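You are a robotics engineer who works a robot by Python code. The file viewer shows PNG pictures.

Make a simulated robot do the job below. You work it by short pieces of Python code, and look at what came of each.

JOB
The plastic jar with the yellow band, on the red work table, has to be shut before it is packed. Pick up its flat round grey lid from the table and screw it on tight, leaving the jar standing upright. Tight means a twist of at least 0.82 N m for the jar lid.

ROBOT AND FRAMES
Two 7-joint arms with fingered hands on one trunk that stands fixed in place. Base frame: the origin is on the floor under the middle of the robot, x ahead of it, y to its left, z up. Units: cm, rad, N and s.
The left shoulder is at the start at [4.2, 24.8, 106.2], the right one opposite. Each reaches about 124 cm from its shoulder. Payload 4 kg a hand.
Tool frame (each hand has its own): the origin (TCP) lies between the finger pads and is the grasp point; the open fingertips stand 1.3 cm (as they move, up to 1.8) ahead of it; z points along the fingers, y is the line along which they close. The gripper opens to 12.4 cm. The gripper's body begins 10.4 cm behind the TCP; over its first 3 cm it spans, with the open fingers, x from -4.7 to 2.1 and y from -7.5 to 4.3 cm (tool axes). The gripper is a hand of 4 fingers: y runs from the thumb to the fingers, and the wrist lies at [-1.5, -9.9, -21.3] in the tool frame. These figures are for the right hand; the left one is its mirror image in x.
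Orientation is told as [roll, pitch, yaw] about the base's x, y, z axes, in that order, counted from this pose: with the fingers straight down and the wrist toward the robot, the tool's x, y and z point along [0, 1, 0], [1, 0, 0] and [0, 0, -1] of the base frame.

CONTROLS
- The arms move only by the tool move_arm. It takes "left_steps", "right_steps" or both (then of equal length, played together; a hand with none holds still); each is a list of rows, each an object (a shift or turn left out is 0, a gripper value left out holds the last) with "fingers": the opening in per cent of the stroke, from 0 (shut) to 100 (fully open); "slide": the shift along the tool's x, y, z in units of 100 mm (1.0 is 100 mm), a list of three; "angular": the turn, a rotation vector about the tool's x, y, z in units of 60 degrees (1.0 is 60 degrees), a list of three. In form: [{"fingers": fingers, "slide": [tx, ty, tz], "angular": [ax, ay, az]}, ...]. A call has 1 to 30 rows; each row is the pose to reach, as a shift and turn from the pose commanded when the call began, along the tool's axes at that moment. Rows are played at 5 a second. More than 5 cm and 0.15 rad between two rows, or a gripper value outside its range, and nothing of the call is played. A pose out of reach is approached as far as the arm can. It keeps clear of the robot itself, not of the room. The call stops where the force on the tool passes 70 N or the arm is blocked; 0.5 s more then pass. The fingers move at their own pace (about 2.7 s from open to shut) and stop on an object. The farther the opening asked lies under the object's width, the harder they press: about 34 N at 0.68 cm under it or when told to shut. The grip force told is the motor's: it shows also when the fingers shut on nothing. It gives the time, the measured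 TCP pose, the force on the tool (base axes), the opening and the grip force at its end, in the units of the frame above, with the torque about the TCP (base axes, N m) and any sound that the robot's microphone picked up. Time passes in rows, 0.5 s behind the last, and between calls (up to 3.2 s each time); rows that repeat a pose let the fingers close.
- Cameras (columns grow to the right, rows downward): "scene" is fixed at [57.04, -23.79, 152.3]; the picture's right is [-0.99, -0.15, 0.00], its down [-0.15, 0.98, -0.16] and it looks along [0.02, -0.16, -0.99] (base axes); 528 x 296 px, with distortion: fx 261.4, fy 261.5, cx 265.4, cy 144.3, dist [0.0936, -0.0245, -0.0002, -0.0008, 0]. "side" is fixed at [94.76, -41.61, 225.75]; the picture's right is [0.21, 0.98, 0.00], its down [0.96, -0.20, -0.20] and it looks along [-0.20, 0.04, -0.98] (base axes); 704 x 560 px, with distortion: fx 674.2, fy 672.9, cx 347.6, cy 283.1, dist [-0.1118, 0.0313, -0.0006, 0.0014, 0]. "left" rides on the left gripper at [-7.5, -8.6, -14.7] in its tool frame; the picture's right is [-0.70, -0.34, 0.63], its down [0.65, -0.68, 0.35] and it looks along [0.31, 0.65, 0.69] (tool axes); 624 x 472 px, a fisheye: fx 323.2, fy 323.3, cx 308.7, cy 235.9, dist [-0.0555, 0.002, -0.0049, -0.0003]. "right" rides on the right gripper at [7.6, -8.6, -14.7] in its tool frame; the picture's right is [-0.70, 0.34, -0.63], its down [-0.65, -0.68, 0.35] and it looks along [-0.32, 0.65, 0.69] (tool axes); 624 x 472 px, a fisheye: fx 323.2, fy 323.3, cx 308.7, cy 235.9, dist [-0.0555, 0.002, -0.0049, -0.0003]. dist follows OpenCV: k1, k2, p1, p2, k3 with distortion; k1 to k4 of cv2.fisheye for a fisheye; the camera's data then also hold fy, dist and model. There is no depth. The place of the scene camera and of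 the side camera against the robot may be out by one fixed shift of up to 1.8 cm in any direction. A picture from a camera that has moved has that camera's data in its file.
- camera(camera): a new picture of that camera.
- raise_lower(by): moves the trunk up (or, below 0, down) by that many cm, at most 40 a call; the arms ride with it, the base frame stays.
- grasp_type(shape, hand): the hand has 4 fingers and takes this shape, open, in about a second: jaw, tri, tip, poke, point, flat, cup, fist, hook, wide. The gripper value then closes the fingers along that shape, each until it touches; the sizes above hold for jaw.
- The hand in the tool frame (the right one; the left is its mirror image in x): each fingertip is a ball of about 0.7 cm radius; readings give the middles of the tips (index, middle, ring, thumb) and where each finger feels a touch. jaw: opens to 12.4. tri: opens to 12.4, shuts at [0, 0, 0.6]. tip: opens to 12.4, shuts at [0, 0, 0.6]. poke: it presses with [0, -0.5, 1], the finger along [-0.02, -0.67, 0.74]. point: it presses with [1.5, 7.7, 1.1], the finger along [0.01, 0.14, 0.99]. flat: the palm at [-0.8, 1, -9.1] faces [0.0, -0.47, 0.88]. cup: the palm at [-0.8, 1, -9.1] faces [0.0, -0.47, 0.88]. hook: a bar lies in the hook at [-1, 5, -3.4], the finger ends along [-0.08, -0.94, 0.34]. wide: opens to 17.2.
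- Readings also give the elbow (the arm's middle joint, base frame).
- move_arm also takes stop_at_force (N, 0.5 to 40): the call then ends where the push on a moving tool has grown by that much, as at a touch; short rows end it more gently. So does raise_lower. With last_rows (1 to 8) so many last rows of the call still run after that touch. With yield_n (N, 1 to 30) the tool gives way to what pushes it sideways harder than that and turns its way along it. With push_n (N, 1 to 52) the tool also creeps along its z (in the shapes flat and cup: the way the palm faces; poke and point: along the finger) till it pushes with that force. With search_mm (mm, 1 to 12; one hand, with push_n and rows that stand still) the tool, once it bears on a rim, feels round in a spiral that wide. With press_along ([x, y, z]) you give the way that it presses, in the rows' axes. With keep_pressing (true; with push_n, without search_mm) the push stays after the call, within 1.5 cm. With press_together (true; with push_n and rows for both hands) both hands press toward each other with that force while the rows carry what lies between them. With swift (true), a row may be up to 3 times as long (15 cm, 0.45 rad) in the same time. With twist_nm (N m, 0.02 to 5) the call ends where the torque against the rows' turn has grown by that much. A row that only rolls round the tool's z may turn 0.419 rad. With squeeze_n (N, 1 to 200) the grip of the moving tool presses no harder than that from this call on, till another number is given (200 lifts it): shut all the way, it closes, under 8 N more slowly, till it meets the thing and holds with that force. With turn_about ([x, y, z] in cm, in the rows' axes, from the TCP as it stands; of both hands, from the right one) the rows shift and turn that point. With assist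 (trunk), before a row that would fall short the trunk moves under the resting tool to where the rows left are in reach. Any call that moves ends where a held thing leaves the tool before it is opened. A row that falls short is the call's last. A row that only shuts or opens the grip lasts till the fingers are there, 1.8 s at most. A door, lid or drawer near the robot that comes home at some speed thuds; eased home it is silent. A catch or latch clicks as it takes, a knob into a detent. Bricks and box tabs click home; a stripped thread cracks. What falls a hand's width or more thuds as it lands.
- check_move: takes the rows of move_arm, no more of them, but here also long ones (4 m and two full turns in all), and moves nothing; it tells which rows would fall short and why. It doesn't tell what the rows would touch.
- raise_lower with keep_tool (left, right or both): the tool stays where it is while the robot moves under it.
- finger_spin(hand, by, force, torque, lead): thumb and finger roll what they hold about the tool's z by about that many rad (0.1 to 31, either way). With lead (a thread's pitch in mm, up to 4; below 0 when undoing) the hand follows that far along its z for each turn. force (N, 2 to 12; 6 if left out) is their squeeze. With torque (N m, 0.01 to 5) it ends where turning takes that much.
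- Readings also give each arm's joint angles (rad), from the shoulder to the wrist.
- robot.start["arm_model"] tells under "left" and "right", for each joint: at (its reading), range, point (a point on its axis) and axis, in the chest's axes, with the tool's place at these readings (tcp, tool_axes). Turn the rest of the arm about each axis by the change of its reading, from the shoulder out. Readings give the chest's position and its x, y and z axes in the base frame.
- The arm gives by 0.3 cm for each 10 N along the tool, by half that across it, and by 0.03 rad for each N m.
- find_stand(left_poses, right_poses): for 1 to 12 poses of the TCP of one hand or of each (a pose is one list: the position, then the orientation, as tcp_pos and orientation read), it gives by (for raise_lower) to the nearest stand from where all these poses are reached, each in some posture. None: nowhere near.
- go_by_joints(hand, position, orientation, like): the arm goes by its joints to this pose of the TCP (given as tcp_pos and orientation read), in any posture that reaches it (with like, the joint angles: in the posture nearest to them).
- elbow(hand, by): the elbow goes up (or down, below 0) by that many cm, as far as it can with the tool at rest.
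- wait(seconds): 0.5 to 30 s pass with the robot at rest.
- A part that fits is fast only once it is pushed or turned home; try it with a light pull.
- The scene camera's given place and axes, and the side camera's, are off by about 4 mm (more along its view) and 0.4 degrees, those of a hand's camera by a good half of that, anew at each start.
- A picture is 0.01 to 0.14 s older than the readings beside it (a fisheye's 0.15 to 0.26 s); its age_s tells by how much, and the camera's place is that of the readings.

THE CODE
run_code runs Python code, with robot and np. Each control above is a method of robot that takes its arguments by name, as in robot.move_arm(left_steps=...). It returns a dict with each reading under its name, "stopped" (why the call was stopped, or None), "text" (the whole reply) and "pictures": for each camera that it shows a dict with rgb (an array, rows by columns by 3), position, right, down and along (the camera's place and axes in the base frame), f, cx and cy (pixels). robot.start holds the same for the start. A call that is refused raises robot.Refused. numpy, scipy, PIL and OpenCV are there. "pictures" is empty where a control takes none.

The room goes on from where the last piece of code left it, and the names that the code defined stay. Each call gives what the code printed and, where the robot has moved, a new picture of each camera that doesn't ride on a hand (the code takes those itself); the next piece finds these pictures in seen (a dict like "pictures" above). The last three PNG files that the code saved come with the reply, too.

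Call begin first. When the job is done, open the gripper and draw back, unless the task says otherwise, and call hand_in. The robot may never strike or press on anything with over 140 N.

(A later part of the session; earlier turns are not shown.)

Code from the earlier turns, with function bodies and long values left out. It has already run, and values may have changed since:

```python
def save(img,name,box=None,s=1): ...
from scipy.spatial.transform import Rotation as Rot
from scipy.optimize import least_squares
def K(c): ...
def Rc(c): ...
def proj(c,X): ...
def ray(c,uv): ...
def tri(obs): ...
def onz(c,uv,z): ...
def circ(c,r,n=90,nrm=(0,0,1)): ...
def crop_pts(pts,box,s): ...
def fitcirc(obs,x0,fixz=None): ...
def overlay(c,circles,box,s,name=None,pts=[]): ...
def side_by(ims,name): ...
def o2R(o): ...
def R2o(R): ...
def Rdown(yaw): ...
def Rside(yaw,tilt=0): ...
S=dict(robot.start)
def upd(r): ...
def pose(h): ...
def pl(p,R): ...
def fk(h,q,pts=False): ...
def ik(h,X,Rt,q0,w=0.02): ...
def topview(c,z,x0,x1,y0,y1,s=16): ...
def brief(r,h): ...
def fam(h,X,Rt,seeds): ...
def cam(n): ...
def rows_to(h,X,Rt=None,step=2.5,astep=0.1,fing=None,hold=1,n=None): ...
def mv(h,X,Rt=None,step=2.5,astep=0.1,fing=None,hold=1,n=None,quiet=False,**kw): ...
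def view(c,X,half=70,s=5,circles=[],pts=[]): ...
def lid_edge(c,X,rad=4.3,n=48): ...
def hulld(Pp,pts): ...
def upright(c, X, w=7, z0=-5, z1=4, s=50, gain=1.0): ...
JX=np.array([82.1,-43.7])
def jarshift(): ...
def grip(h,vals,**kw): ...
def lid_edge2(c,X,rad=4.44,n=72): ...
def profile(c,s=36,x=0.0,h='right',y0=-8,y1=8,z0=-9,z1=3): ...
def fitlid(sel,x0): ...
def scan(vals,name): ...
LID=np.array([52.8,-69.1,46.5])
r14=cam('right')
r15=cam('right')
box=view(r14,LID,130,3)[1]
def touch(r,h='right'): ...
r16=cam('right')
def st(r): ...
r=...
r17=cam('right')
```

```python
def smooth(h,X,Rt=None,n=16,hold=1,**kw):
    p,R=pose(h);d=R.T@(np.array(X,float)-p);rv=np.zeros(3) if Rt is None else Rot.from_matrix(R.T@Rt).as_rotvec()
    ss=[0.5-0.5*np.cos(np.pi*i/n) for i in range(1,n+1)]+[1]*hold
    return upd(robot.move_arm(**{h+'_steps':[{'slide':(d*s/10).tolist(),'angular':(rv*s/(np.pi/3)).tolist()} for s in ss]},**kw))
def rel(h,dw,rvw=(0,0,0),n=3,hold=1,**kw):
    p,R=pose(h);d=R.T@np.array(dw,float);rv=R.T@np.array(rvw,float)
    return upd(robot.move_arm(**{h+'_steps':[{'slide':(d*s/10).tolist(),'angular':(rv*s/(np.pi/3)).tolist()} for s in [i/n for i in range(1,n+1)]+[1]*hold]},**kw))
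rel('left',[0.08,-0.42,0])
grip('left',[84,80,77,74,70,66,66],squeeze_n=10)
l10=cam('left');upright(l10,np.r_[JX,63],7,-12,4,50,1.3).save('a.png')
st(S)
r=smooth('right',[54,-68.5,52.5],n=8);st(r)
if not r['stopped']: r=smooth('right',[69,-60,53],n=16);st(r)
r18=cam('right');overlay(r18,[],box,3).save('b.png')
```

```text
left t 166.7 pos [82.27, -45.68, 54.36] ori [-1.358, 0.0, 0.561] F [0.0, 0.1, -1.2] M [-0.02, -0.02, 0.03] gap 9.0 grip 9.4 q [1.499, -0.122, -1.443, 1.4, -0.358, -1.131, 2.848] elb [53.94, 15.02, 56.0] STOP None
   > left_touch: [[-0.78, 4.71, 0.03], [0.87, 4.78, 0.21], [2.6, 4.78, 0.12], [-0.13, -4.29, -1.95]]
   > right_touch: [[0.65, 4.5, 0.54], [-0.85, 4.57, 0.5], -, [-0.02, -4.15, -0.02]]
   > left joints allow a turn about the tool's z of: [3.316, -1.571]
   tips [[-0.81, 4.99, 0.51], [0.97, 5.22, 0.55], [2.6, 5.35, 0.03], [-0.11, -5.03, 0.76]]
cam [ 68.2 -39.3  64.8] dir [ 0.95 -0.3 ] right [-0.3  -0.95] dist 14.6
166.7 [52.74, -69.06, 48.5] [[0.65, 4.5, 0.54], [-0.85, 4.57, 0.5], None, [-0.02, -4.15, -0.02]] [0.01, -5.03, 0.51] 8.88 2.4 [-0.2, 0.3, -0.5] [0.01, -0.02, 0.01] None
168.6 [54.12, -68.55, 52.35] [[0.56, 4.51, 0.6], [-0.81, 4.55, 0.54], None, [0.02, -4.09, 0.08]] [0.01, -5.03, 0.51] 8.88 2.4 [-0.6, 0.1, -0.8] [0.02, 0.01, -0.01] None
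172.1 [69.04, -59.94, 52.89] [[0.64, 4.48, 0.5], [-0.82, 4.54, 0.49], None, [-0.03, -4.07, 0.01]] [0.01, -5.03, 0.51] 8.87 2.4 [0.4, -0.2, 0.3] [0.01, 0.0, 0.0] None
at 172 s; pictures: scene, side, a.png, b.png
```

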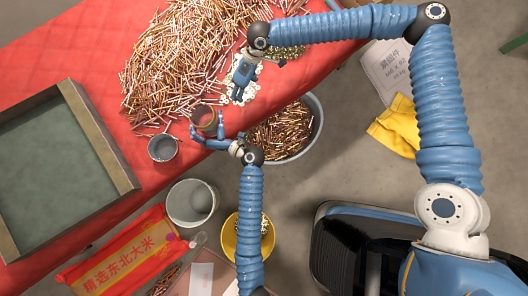

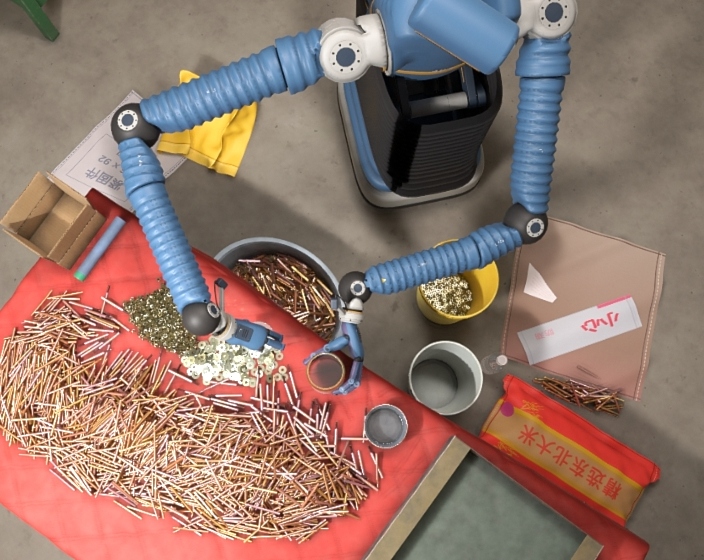

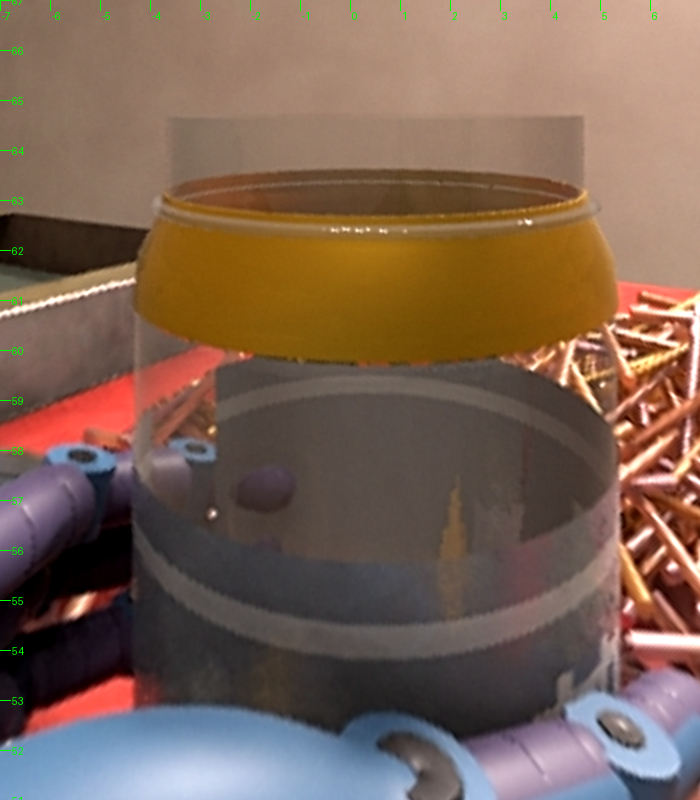

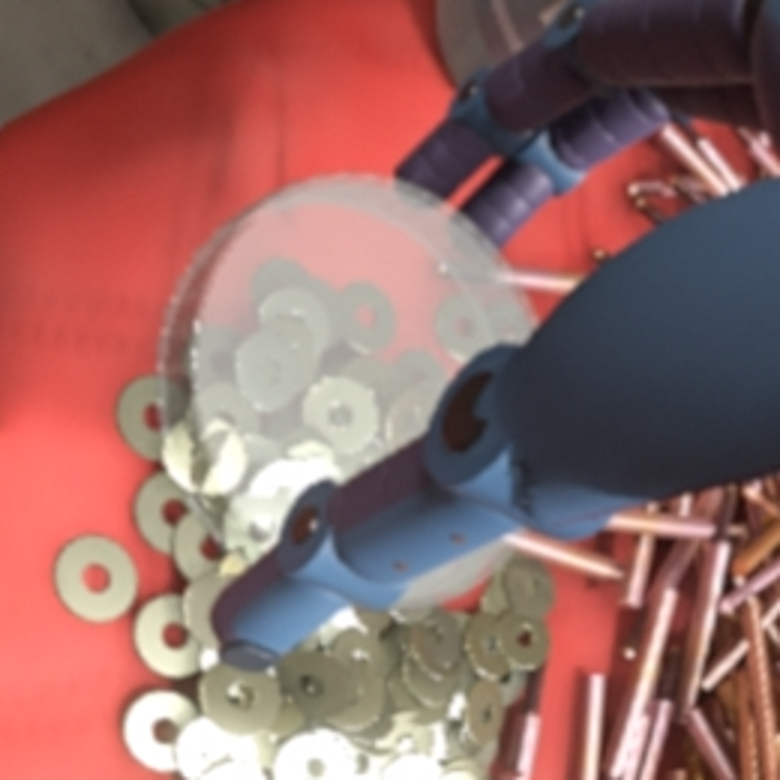

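```python
r=smooth('right',[71,-58,68.5],Rdown(66),n=16);st(r)
if not r['stopped']: r=smooth('right',[81.8,-44.6,68.2],Rdown(72),n=16);st(r)
JX=np.array([81.95,-44.17])
l11=cam('left');r19=cam('right')
upright(l11,np.r_[JX,64.65],7,-5,6,80,1.3).save('a.png');overlay(r19,[],(150,200,410,460),4).save('b.png')
```

```text
175.6 [70.91, -58.15, 68.34] [[0.61, 4.51, 0.44], [-0.78, 4.56, 0.48], None, [0.05, -4.19, 0.01]] [0.01, -5.03, 0.51] 8.87 2.7 [-0.8, 0.0, 0.2] [0.0, 0.01, -0.02] None
179.1 [81.75, -44.52, 68.43] [[0.57, 4.47, 0.52], [-0.74, 4.55, 0.44], None, [-0.02, -4.09, 0.17]] [0.01, -5.03, 0.51] 8.87 2.0 [0.6, -0.7, -1.3] [0.05, 0.01, 0.01] None
cam [ 68.2 -39.3  64.8] dir [ 0.94 -0.33] right [-0.33 -0.94] dist 14.6
at 179 s; pictures: scene, side, a.png, b.png
```

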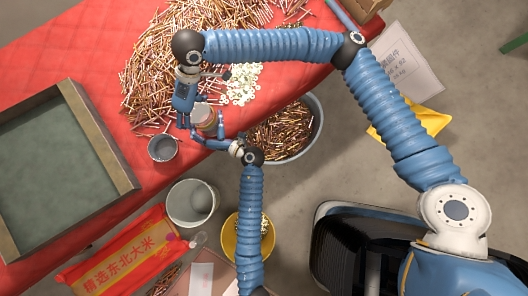

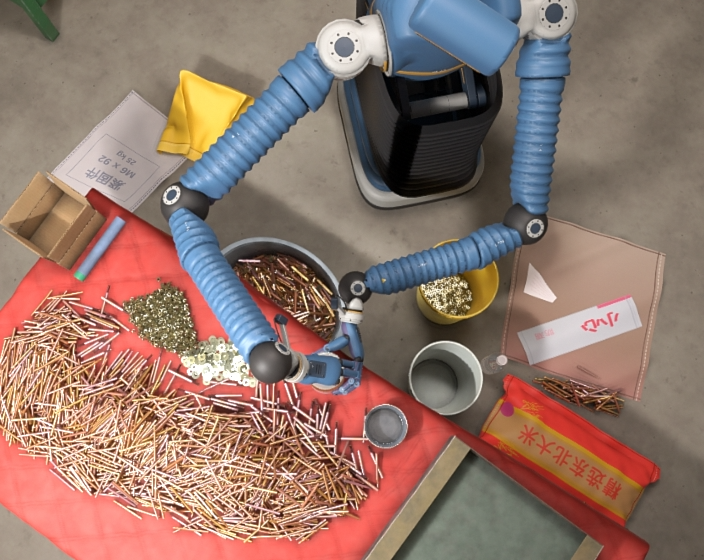

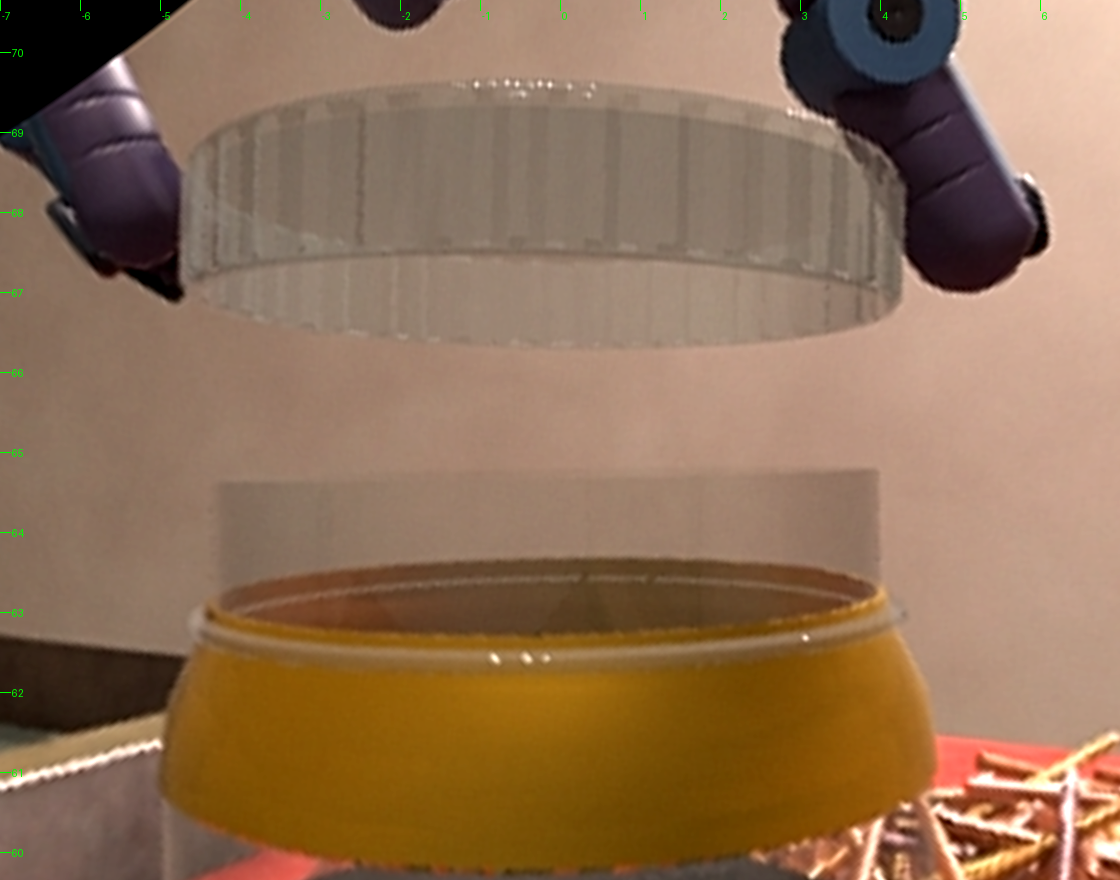

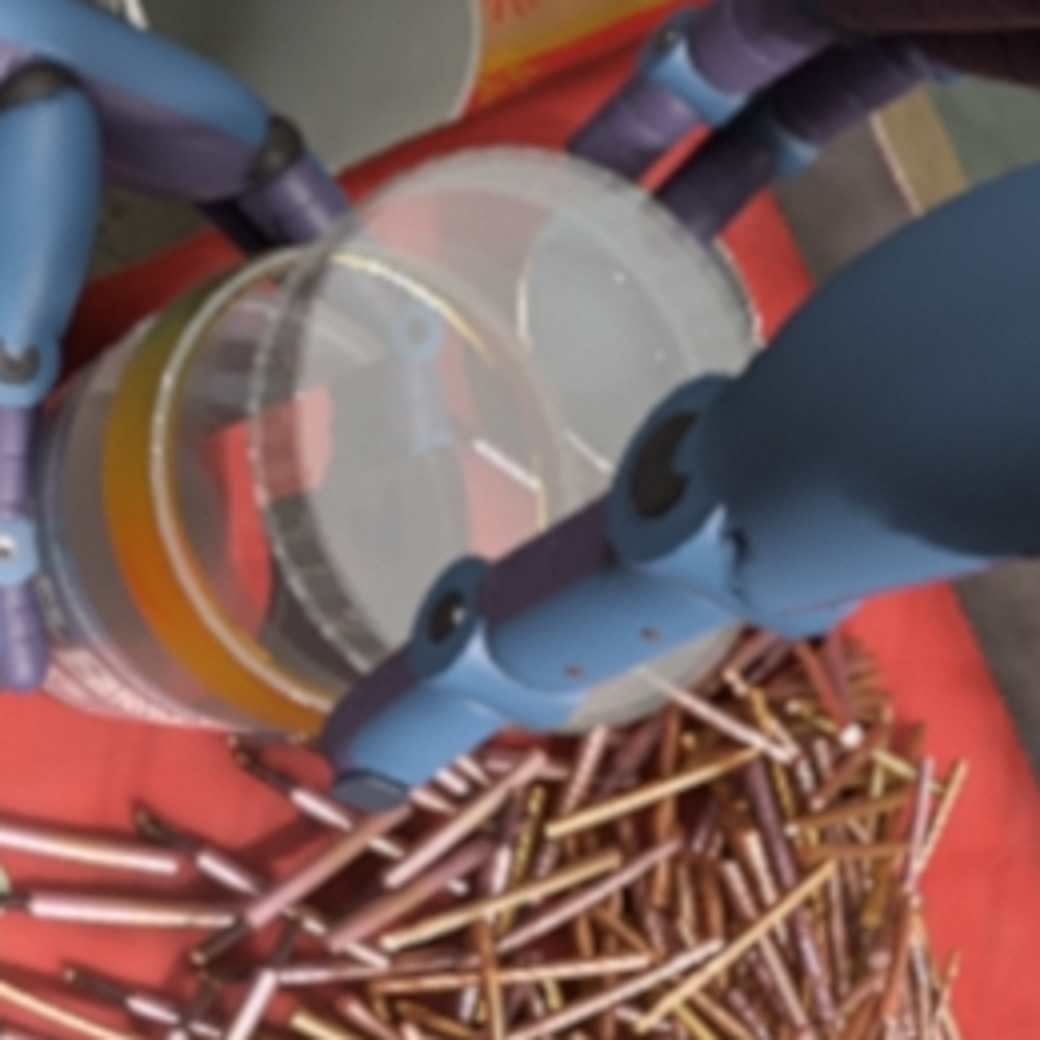

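```python
def cres(c,C,pts):
    Q=proj(c,C);out=[]
    for p in pts:
        d=np.linalg.norm(Q-p,axis=1);i=d.argmin();n=len(Q)-1;t=Q[(i+1)%n]-Q[(i-1)%n];t/=np.linalg.norm(t)
        out.append(t[0]*(p-Q[i])[1]-t[1]*(p-Q[i])[0])
    return np.array(out)
ring=crop_pts([(157,450),(170,370),(215,295),(290,252),(170,540),(215,620),(280,685),(325,705)],(150,200),4)
lb=crop_pts([(252,420),(262,350),(295,280),(262,510),(300,600),(350,660)],(150,200),4)
lt=crop_pts([(440,152),(500,147),(580,165),(660,205),(720,270),(750,340),(600,728),(680,700)],(150,200),4)
for zr,rr in ((62.9,4.27),(62.9,4.35),(63.0,4.27)):
    s=least_squares(lambda x:cres(r19,circ([x[0],x[1],zr],rr,720),ring),[81.8,-44.5],diff_step=1e-4);print('ring',zr,rr,s.x,s.fun.std())
s=least_squares(lambda x:cres(r19,circ([x[0],x[1],62.9],x[2],720),ring),[81.8,-44.5,4.3],diff_step=1e-4);print('ring free r',s.x,s.fun.std());rg=s.x
s=least_squares(lambda x:np.r_[cres(r19,circ([x[0],x[1],66.78],x[2],720),lb),cres(r19,circ([x[0],x[1],68.2],x[2],720),lt)],[81.8,-44.5,4.3],diff_step=1e-4);print('lid',s.x,s.fun.std());ld=s.x
overlay(r19,[circ([rg[0],rg[1],62.9],rg[2]),circ([ld[0],ld[1],66.78],ld[2]),circ([ld[0],ld[1],68.2],ld[2]),circ([rg[0],rg[1],61.1],4.6)],(150,200,410,460),4).save('b.png')
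```

```text
ring 62.9 4.27 [ 82.09 -44.25] 0.685380915950739
ring 62.9 4.35 [ 82.19 -44.22] 0.4521075180021453
ring 63.0 4.27 [ 82.07 -44.27] 0.6132090507433678
ring free r [ 82.25 -44.19   4.41] 0.3915037739386868
lid [ 82.43 -44.27   4.45] 0.7993258846405168
at 179 s; pictures: b.png
```

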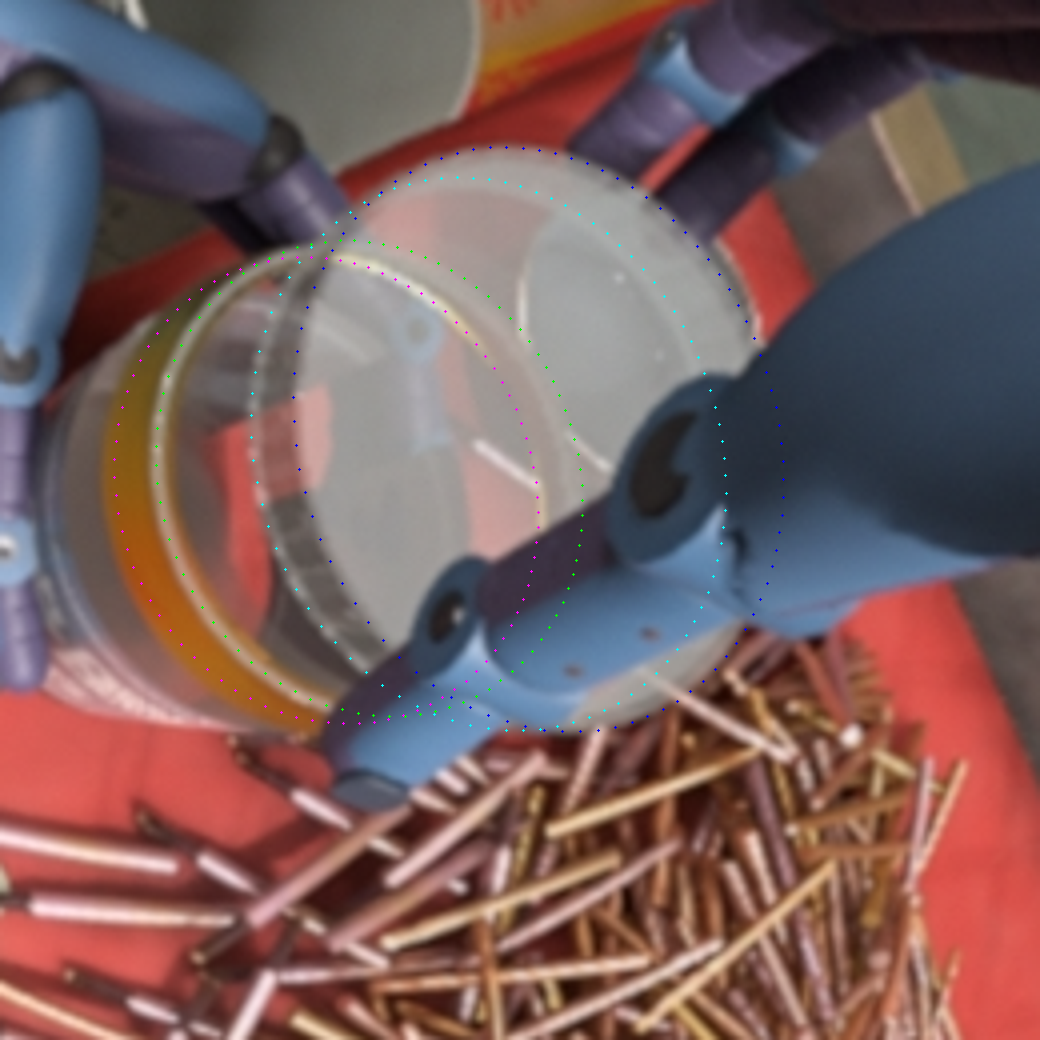

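```python
dv=np.array([0.94,-0.33,0]);dv/=np.linalg.norm(dv);uv=np.array([dv[1],-dv[0],0])
r=rel('right',-0.12*dv+[0,0,-1.7],-np.radians(2.3)*dv,n=7,hold=2);st(r)
def look2():
    l=cam('left');r_=cam('right')
    upright(l,np.r_[JX,64.65],6,-3.5,4.5,100,1.4).save('a.png');overlay(r_,[],(150,200,410,460),4).save('b.png');return l,r_
l12,r20=look2()
```

```text
181.0 [81.83, -44.53, 66.68] [[0.61, 4.52, 0.5], [-0.8, 4.52, 0.48], None, [0.01, -4.04, 0.12]] [0.01, -5.03, 0.51] 8.87 2.5 [0.1, -0.2, -0.8] [-0.01, -0.02, 0.03] None
cam [ 68.2 -39.3  64.8] dir [ 0.94 -0.33] right [-0.33 -0.94] dist 14.6
at 181 s; pictures: scene, side, a.png, b.png
```

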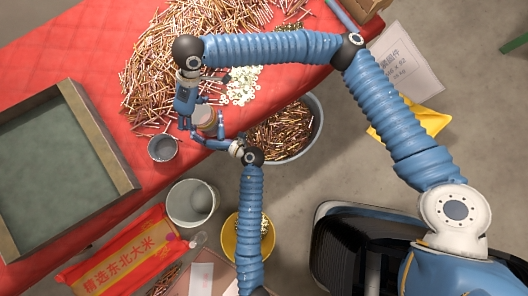

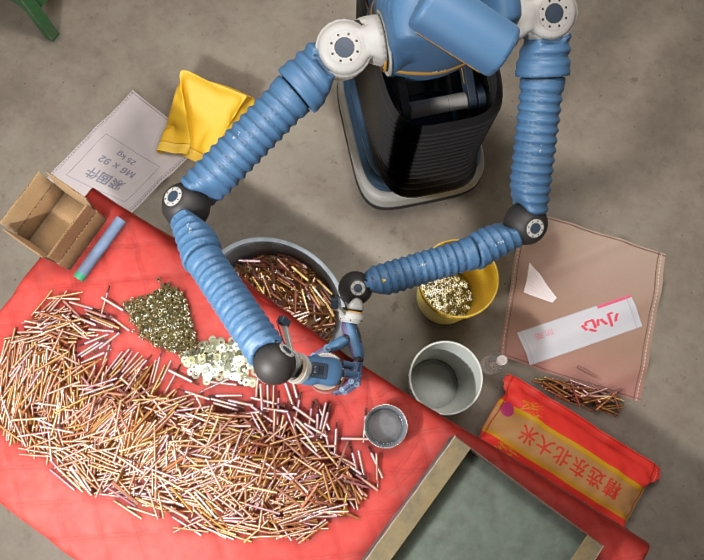

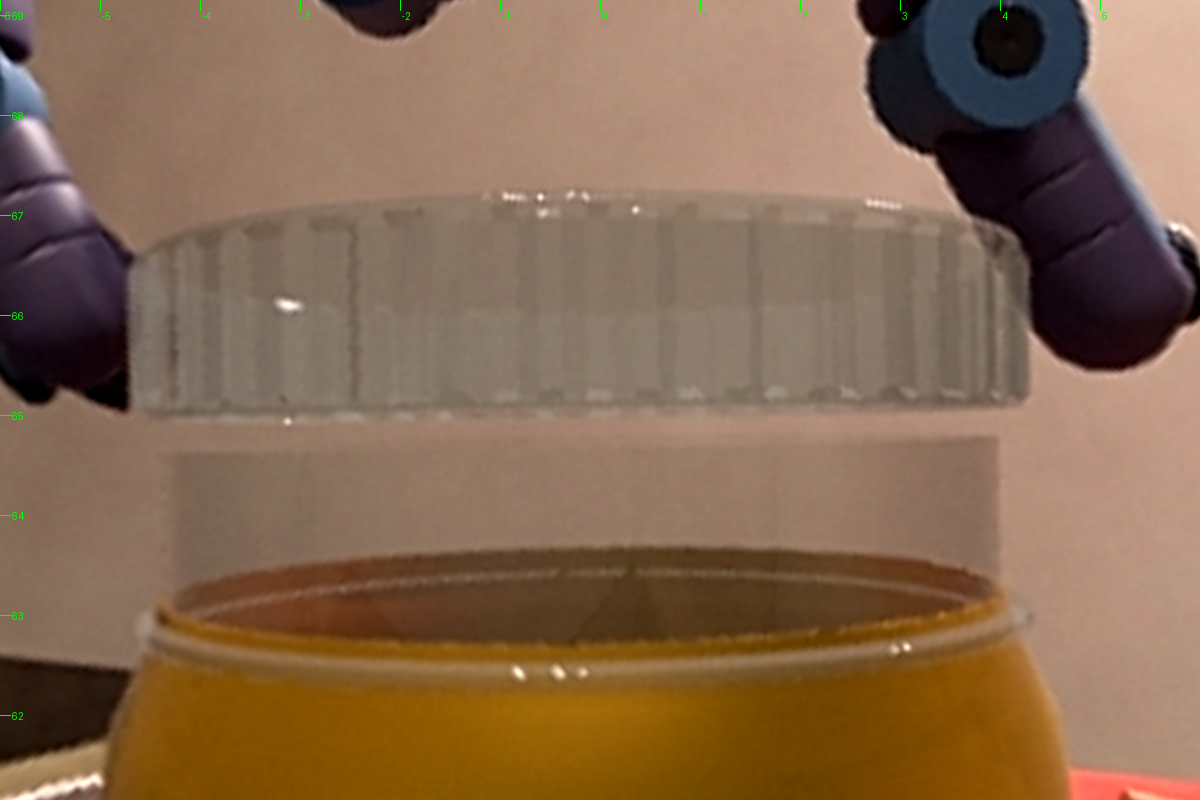

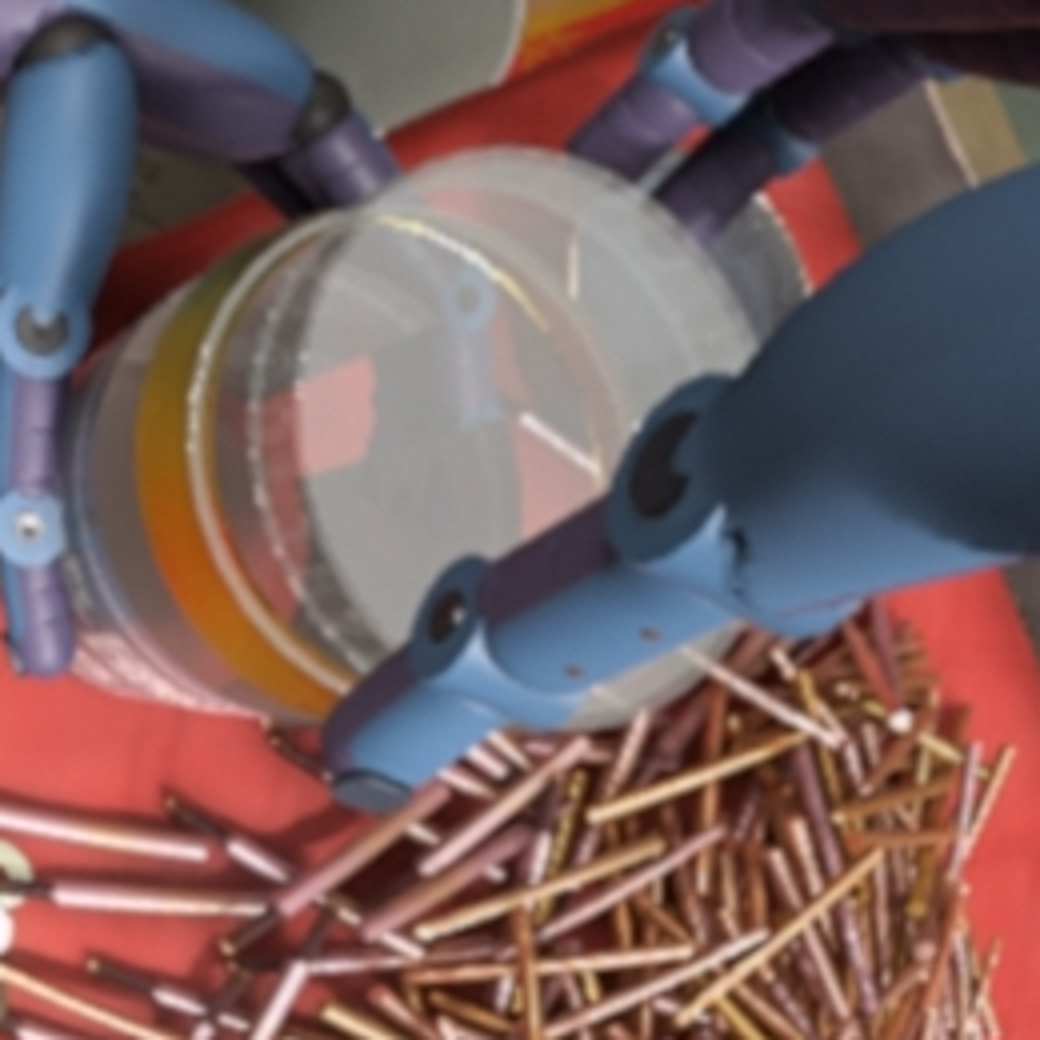

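```python
ring=crop_pts([(195,420),(205,350),(245,275),(310,225),(205,510),(245,600),(300,660),(345,690)],(150,200),4)
nj=np.array([0,0,1.])-np.radians(1.1)*uv
for rr in (4.3,4.36,4.41):
    s=least_squares(lambda x:cres(r20,circ([x[0],x[1],62.85],rr,720,nj),ring),[81.8,-44.5],diff_step=1e-4);print('ring',rr,s.x,s.fun.std())
s=least_squares(lambda x:np.r_[cres(r20,circ([x[0],x[1],65.07],x[2],720,nj),lb),cres(r20,circ(np.array([x[0],x[1],65.07])+1.42*nj,x[2],720,nj),lt)],[81.8,-44.5,4.3],diff_step=1e-4);print('lid',s.x,s.fun.std());ld=s.x
C0=np.array([ld[0],ld[1],65.07])
overlay(r20,[circ(C0-2.22*nj,ld[2]-0.02,90,nj),circ(C0,ld[2],90,nj),circ(C0+1.42*nj,ld[2],90,nj),circ(C0-4.0*nj,ld[2]*4.83/4.5,90,nj)],(150,200,410,460),5).save('b.png')
```

```text
ring 4.3 [ 81.96 -44.26] 0.6205625074053367
ring 4.36 [ 82.03 -44.24] 0.4315308982854446
ring 4.41 [ 82.09 -44.22] 0.30667516340702017
lid [ 82.24 -44.38   4.41] 0.8292951114988097
at 181 s; pictures: b.png
```

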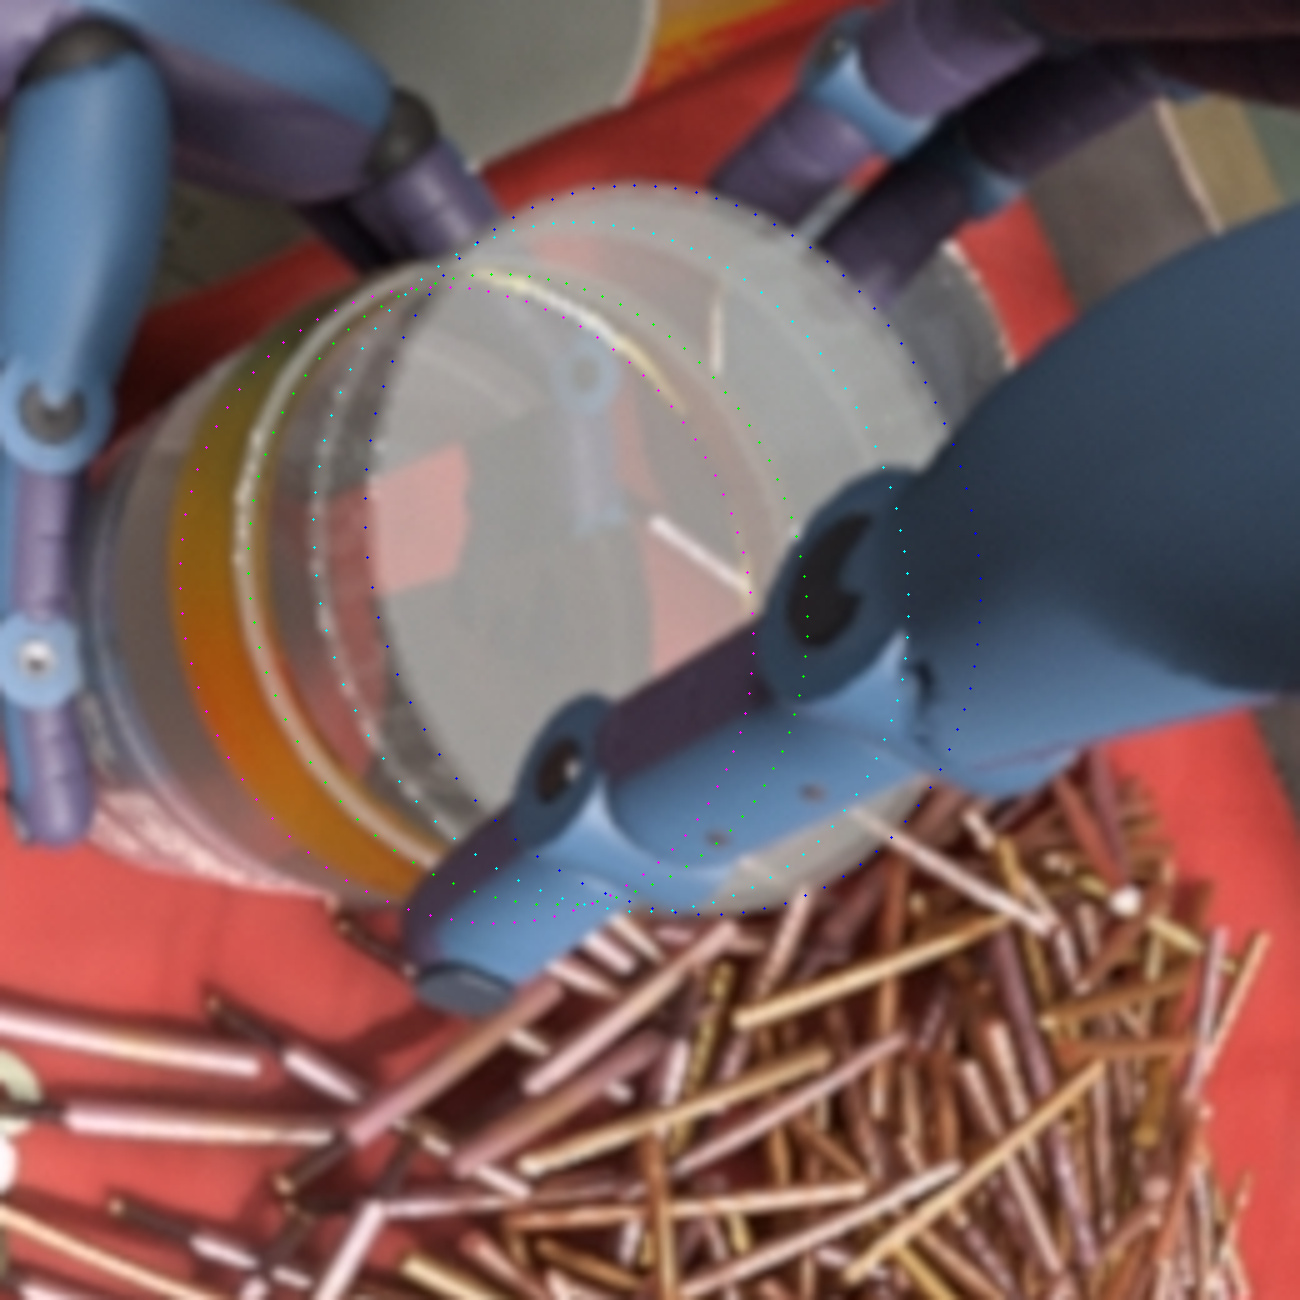

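```python
r=rel('right',-0.15*dv+0.03*uv+[0,0,-0.1],n=2,hold=1);st(r)
r=rel('right',[0,0,-0.6],n=8,hold=2,stop_at_force=2.5);st(r)
l13,r21=look2()
```

```text
182.1 [81.67, -44.37, 66.64] [[0.59, 4.5, 0.49], [-0.75, 4.59, 0.49], None, [0.07, -4.14, -0.05]] [0.01, -5.03, 0.51] 8.87 2.5 [-0.9, -0.2, -1.0] [0.0, 0.0, -0.03] None
184.2 [81.55, -44.35, 66.02] [[0.6, 4.48, 0.45], [-0.79, 4.6, 0.45], None, [0.03, -4.1, 0.04]] [0.01, -5.03, 0.51] 8.87 2.5 [0.3, 0.5, 0.6] [-0.02, 0.01, -0.02] None
cam [ 68.2 -39.3  64.8] dir [ 0.94 -0.33] right [-0.33 -0.94] dist 14.6
at 184 s; pictures: scene, side, a.png, b.png
```

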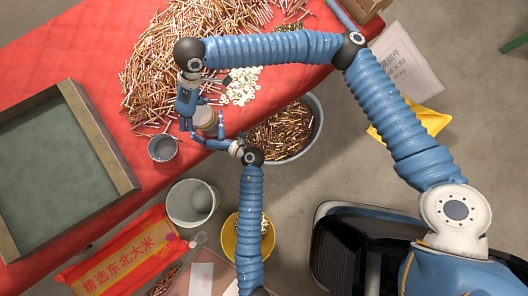

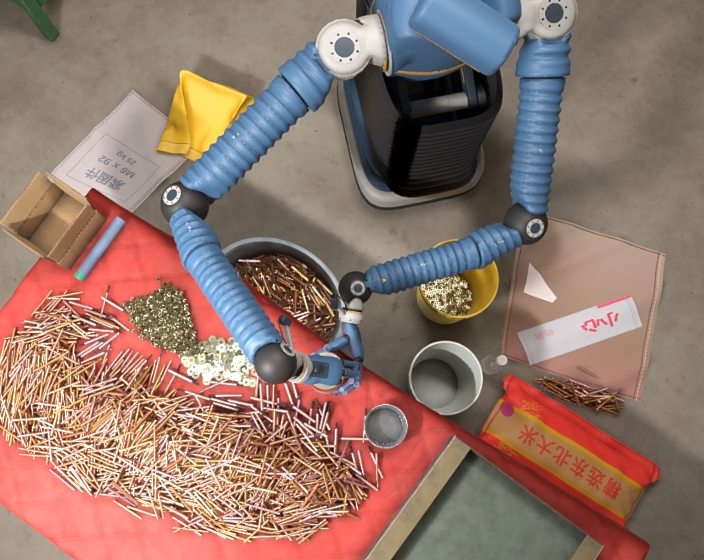

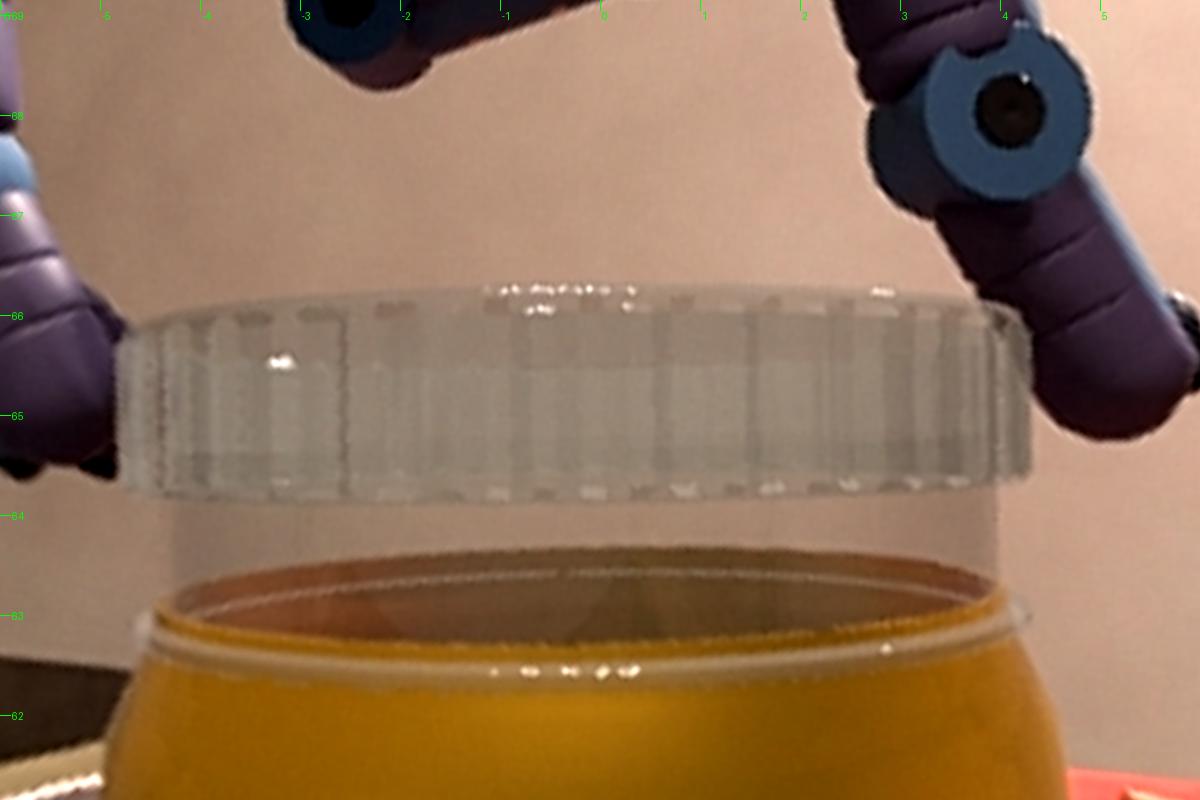

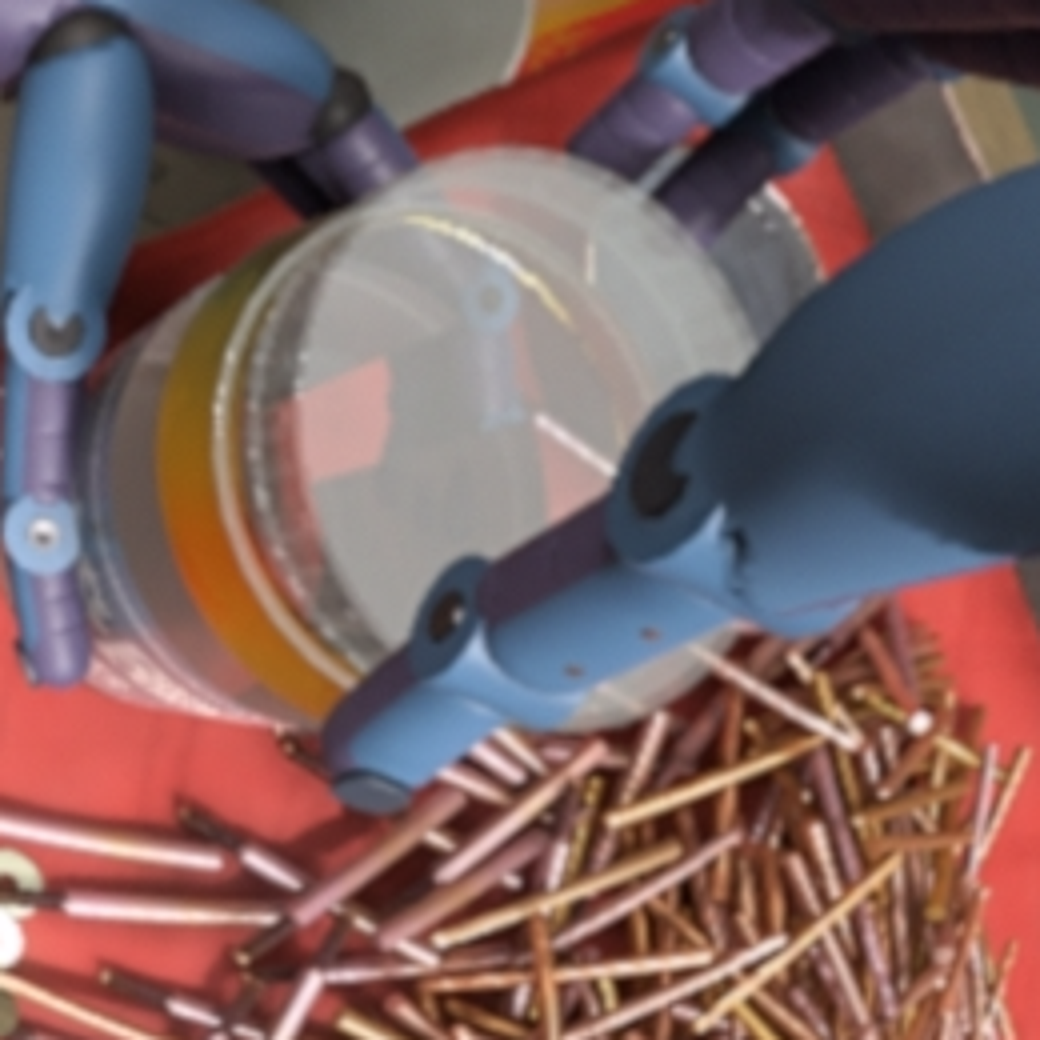

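```python
r=rel('right',0.1*uv+0.03*dv,n=1,hold=1);st(r)
r=rel('right',[0,0,-0.7],n=10,hold=2,stop_at_force=2.5);st(r)
l14,r22=look2()
```

```text
184.7 [81.74, -44.41, 66.07] [[0.58, 4.5, 0.5], [-0.84, 4.61, 0.52], None, [0.02, -4.05, 0.11]] [0.01, -5.03, 0.51] 8.87 2.6 [-0.6, 0.0, 0.9] [0.01, 0.02, 0.01] None
187.5 [81.62, -44.56, 65.53] [None, [-0.77, 4.51, 0.53], None, [0.03, -4.18, 0.24]] [0.03, -5.12, 0.41] 8.65 2.2 [-0.8, -0.1, 1.7] [-0.04, 0.07, 0.05] stopped in row 11 (right hand): the force on the tool changed by as much as was asked; the commanded pose now lies on the row's line, as far along as the tool got
cam [ 68.2 -39.3  64.8] dir [ 0.94 -0.33] right [-0.33 -0.94] dist 14.6
at 187 s; pictures: scene, side, a.png, b.png
```

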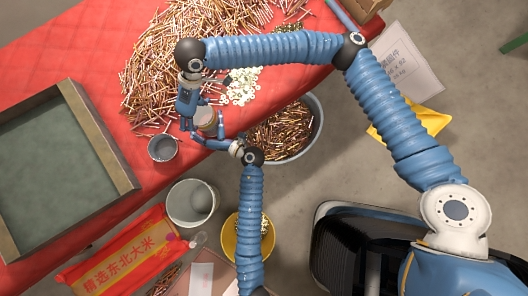

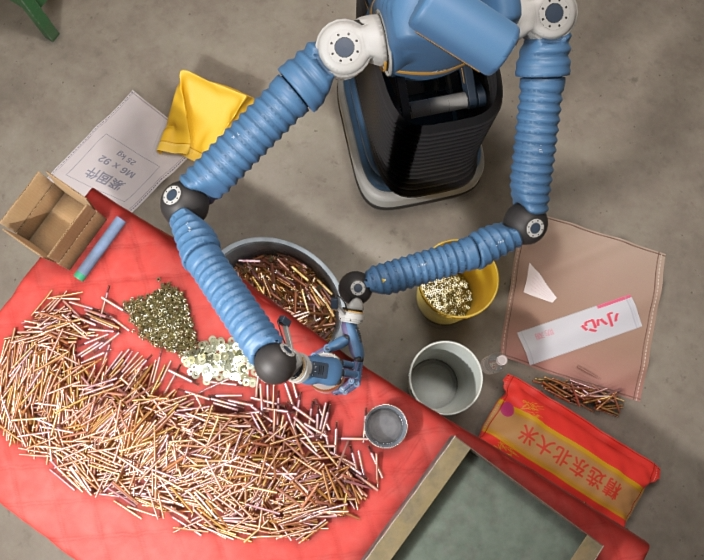

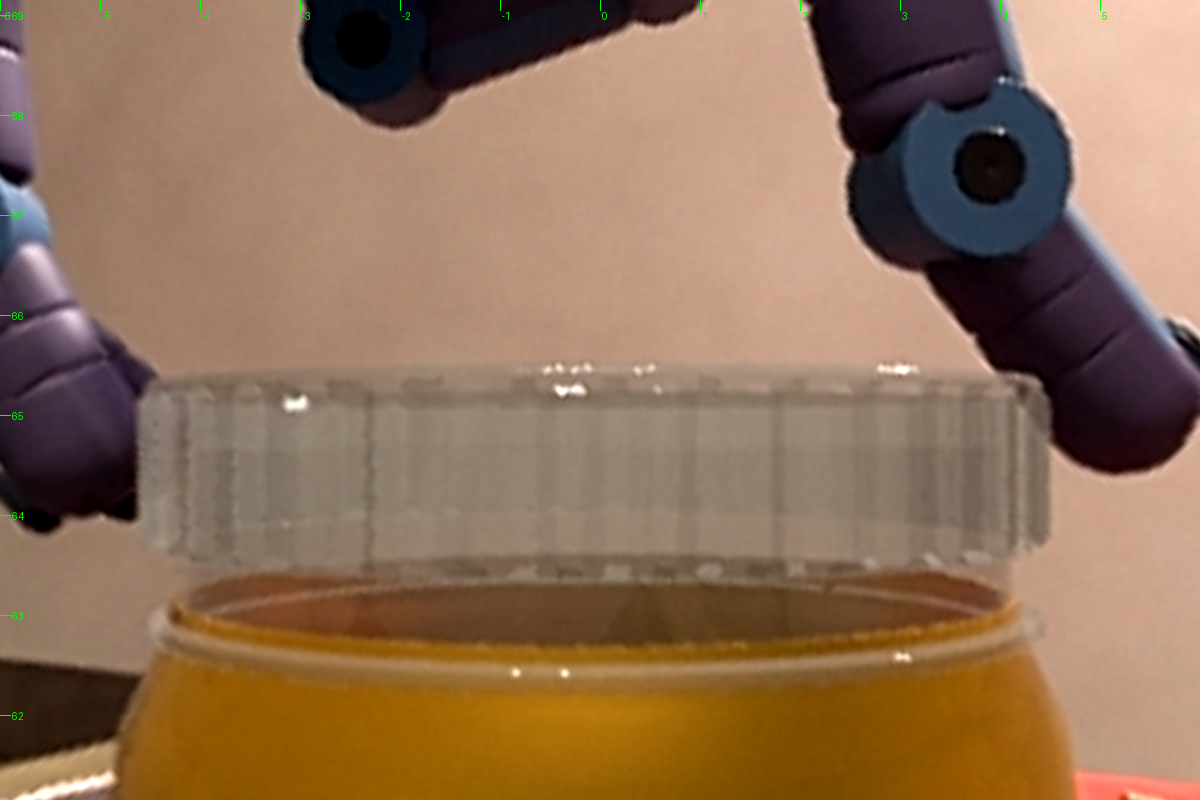

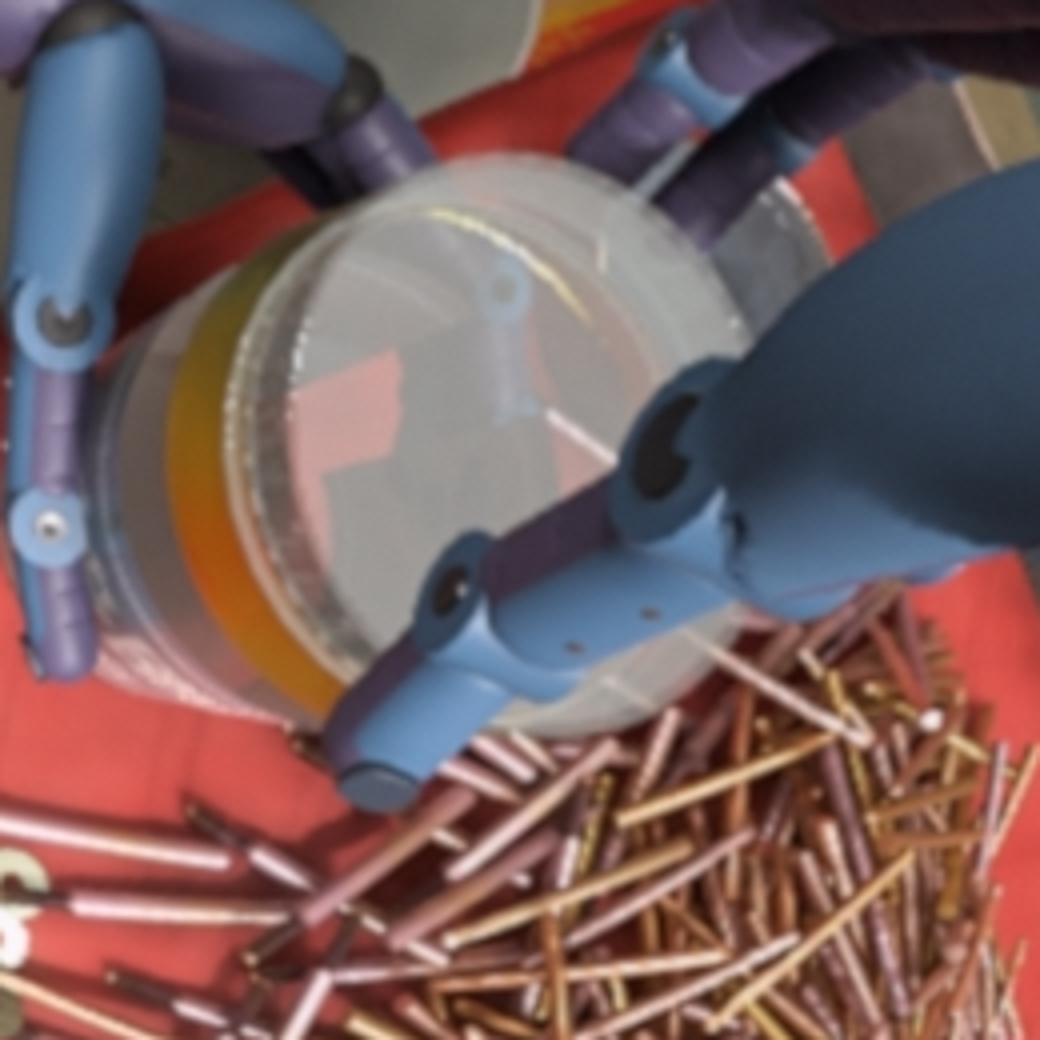

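```python
grip('right',[72,76,82,90,95,95])
p,R=pose('right');AX=np.array([81.9,-44.35])
pics=[]
for yaw in (72,117,162):
    r=mv('right',[AX[0],AX[1],65.6],Rdown(yaw),astep=0.14,quiet=True);print(r['right_tcp_pos'],r['right_orientation'],r['right_joint angles'],r['right_elbow'],r['right_wrist_force'],touch(r))
    pics.append((yaw,pose('right'),cam('left'),cam('right')))
side_by([upright(a[2],np.r_[JX,64.65],8,-3.5,5.5,55,1.3) for a in (pics[0],pics[2])],'a.png')
side_by([overlay(a[3],[],(150,200,410,460),2.4) for a in pics],'b.png')
```

```text
right t 190.2 pos [81.64, -44.55, 65.48] ori [0.005, 0.034, 1.252] F [0.2, -0.1, 0.1] M [0.0, 0.0, 0.02] gap 11.74 grip 0.1 q [1.621, 1.059, -0.852, 1.595, 1.792, -1.471, -0.777] elb [36.46, -68.66, 73.3] STOP None
   > left_touch: [[-0.71, 4.76, -0.08], [0.88, 4.81, 0.33], [2.52, 4.76, 0.04], [-0.07, -4.33, -1.97]]
   > right joints allow a turn about the tool's z of: [3.665, -2.269]
   tips [[0.91, 6.53, 0.49], [-0.75, 6.53, 0.39], [-2.42, -0.99, -6.73], [-0.03, -6.63, 0.3]]
[81.85, -44.3, 65.58] [0.001, 0.003, 1.252] [1.611, 1.061, -0.84, 1.593, 1.813, -1.452, -0.787] [36.27, -68.89, 73.16] [0.5, 0.5, 0.6] None
[82.01, -44.48, 65.73] [-0.004, -0.001, 2.046] [1.716, 0.922, -0.909, 1.386, 1.96, -1.904, -1.473] [43.12, -64.72, 73.29] [0.4, -0.6, -0.8] None
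[81.81, -44.37, 65.45] [0.008, 0.004, 2.829] [2.239, 0.874, -1.756, 1.323, 2.15, -2.009, -2.29] [46.16, -62.77, 88.25] [0.8, -0.7, 0.2] None
cam [ 68.2 -39.3  64.8] dir [ 0.94 -0.33] right [-0.33 -0.94] dist 14.6
cam [ 68.1 -39.4  64.8] dir [ 0.94 -0.33] right [-0.33 -0.94] dist 14.7
at 195 s; pictures: scene, side, a.png, b.png
```

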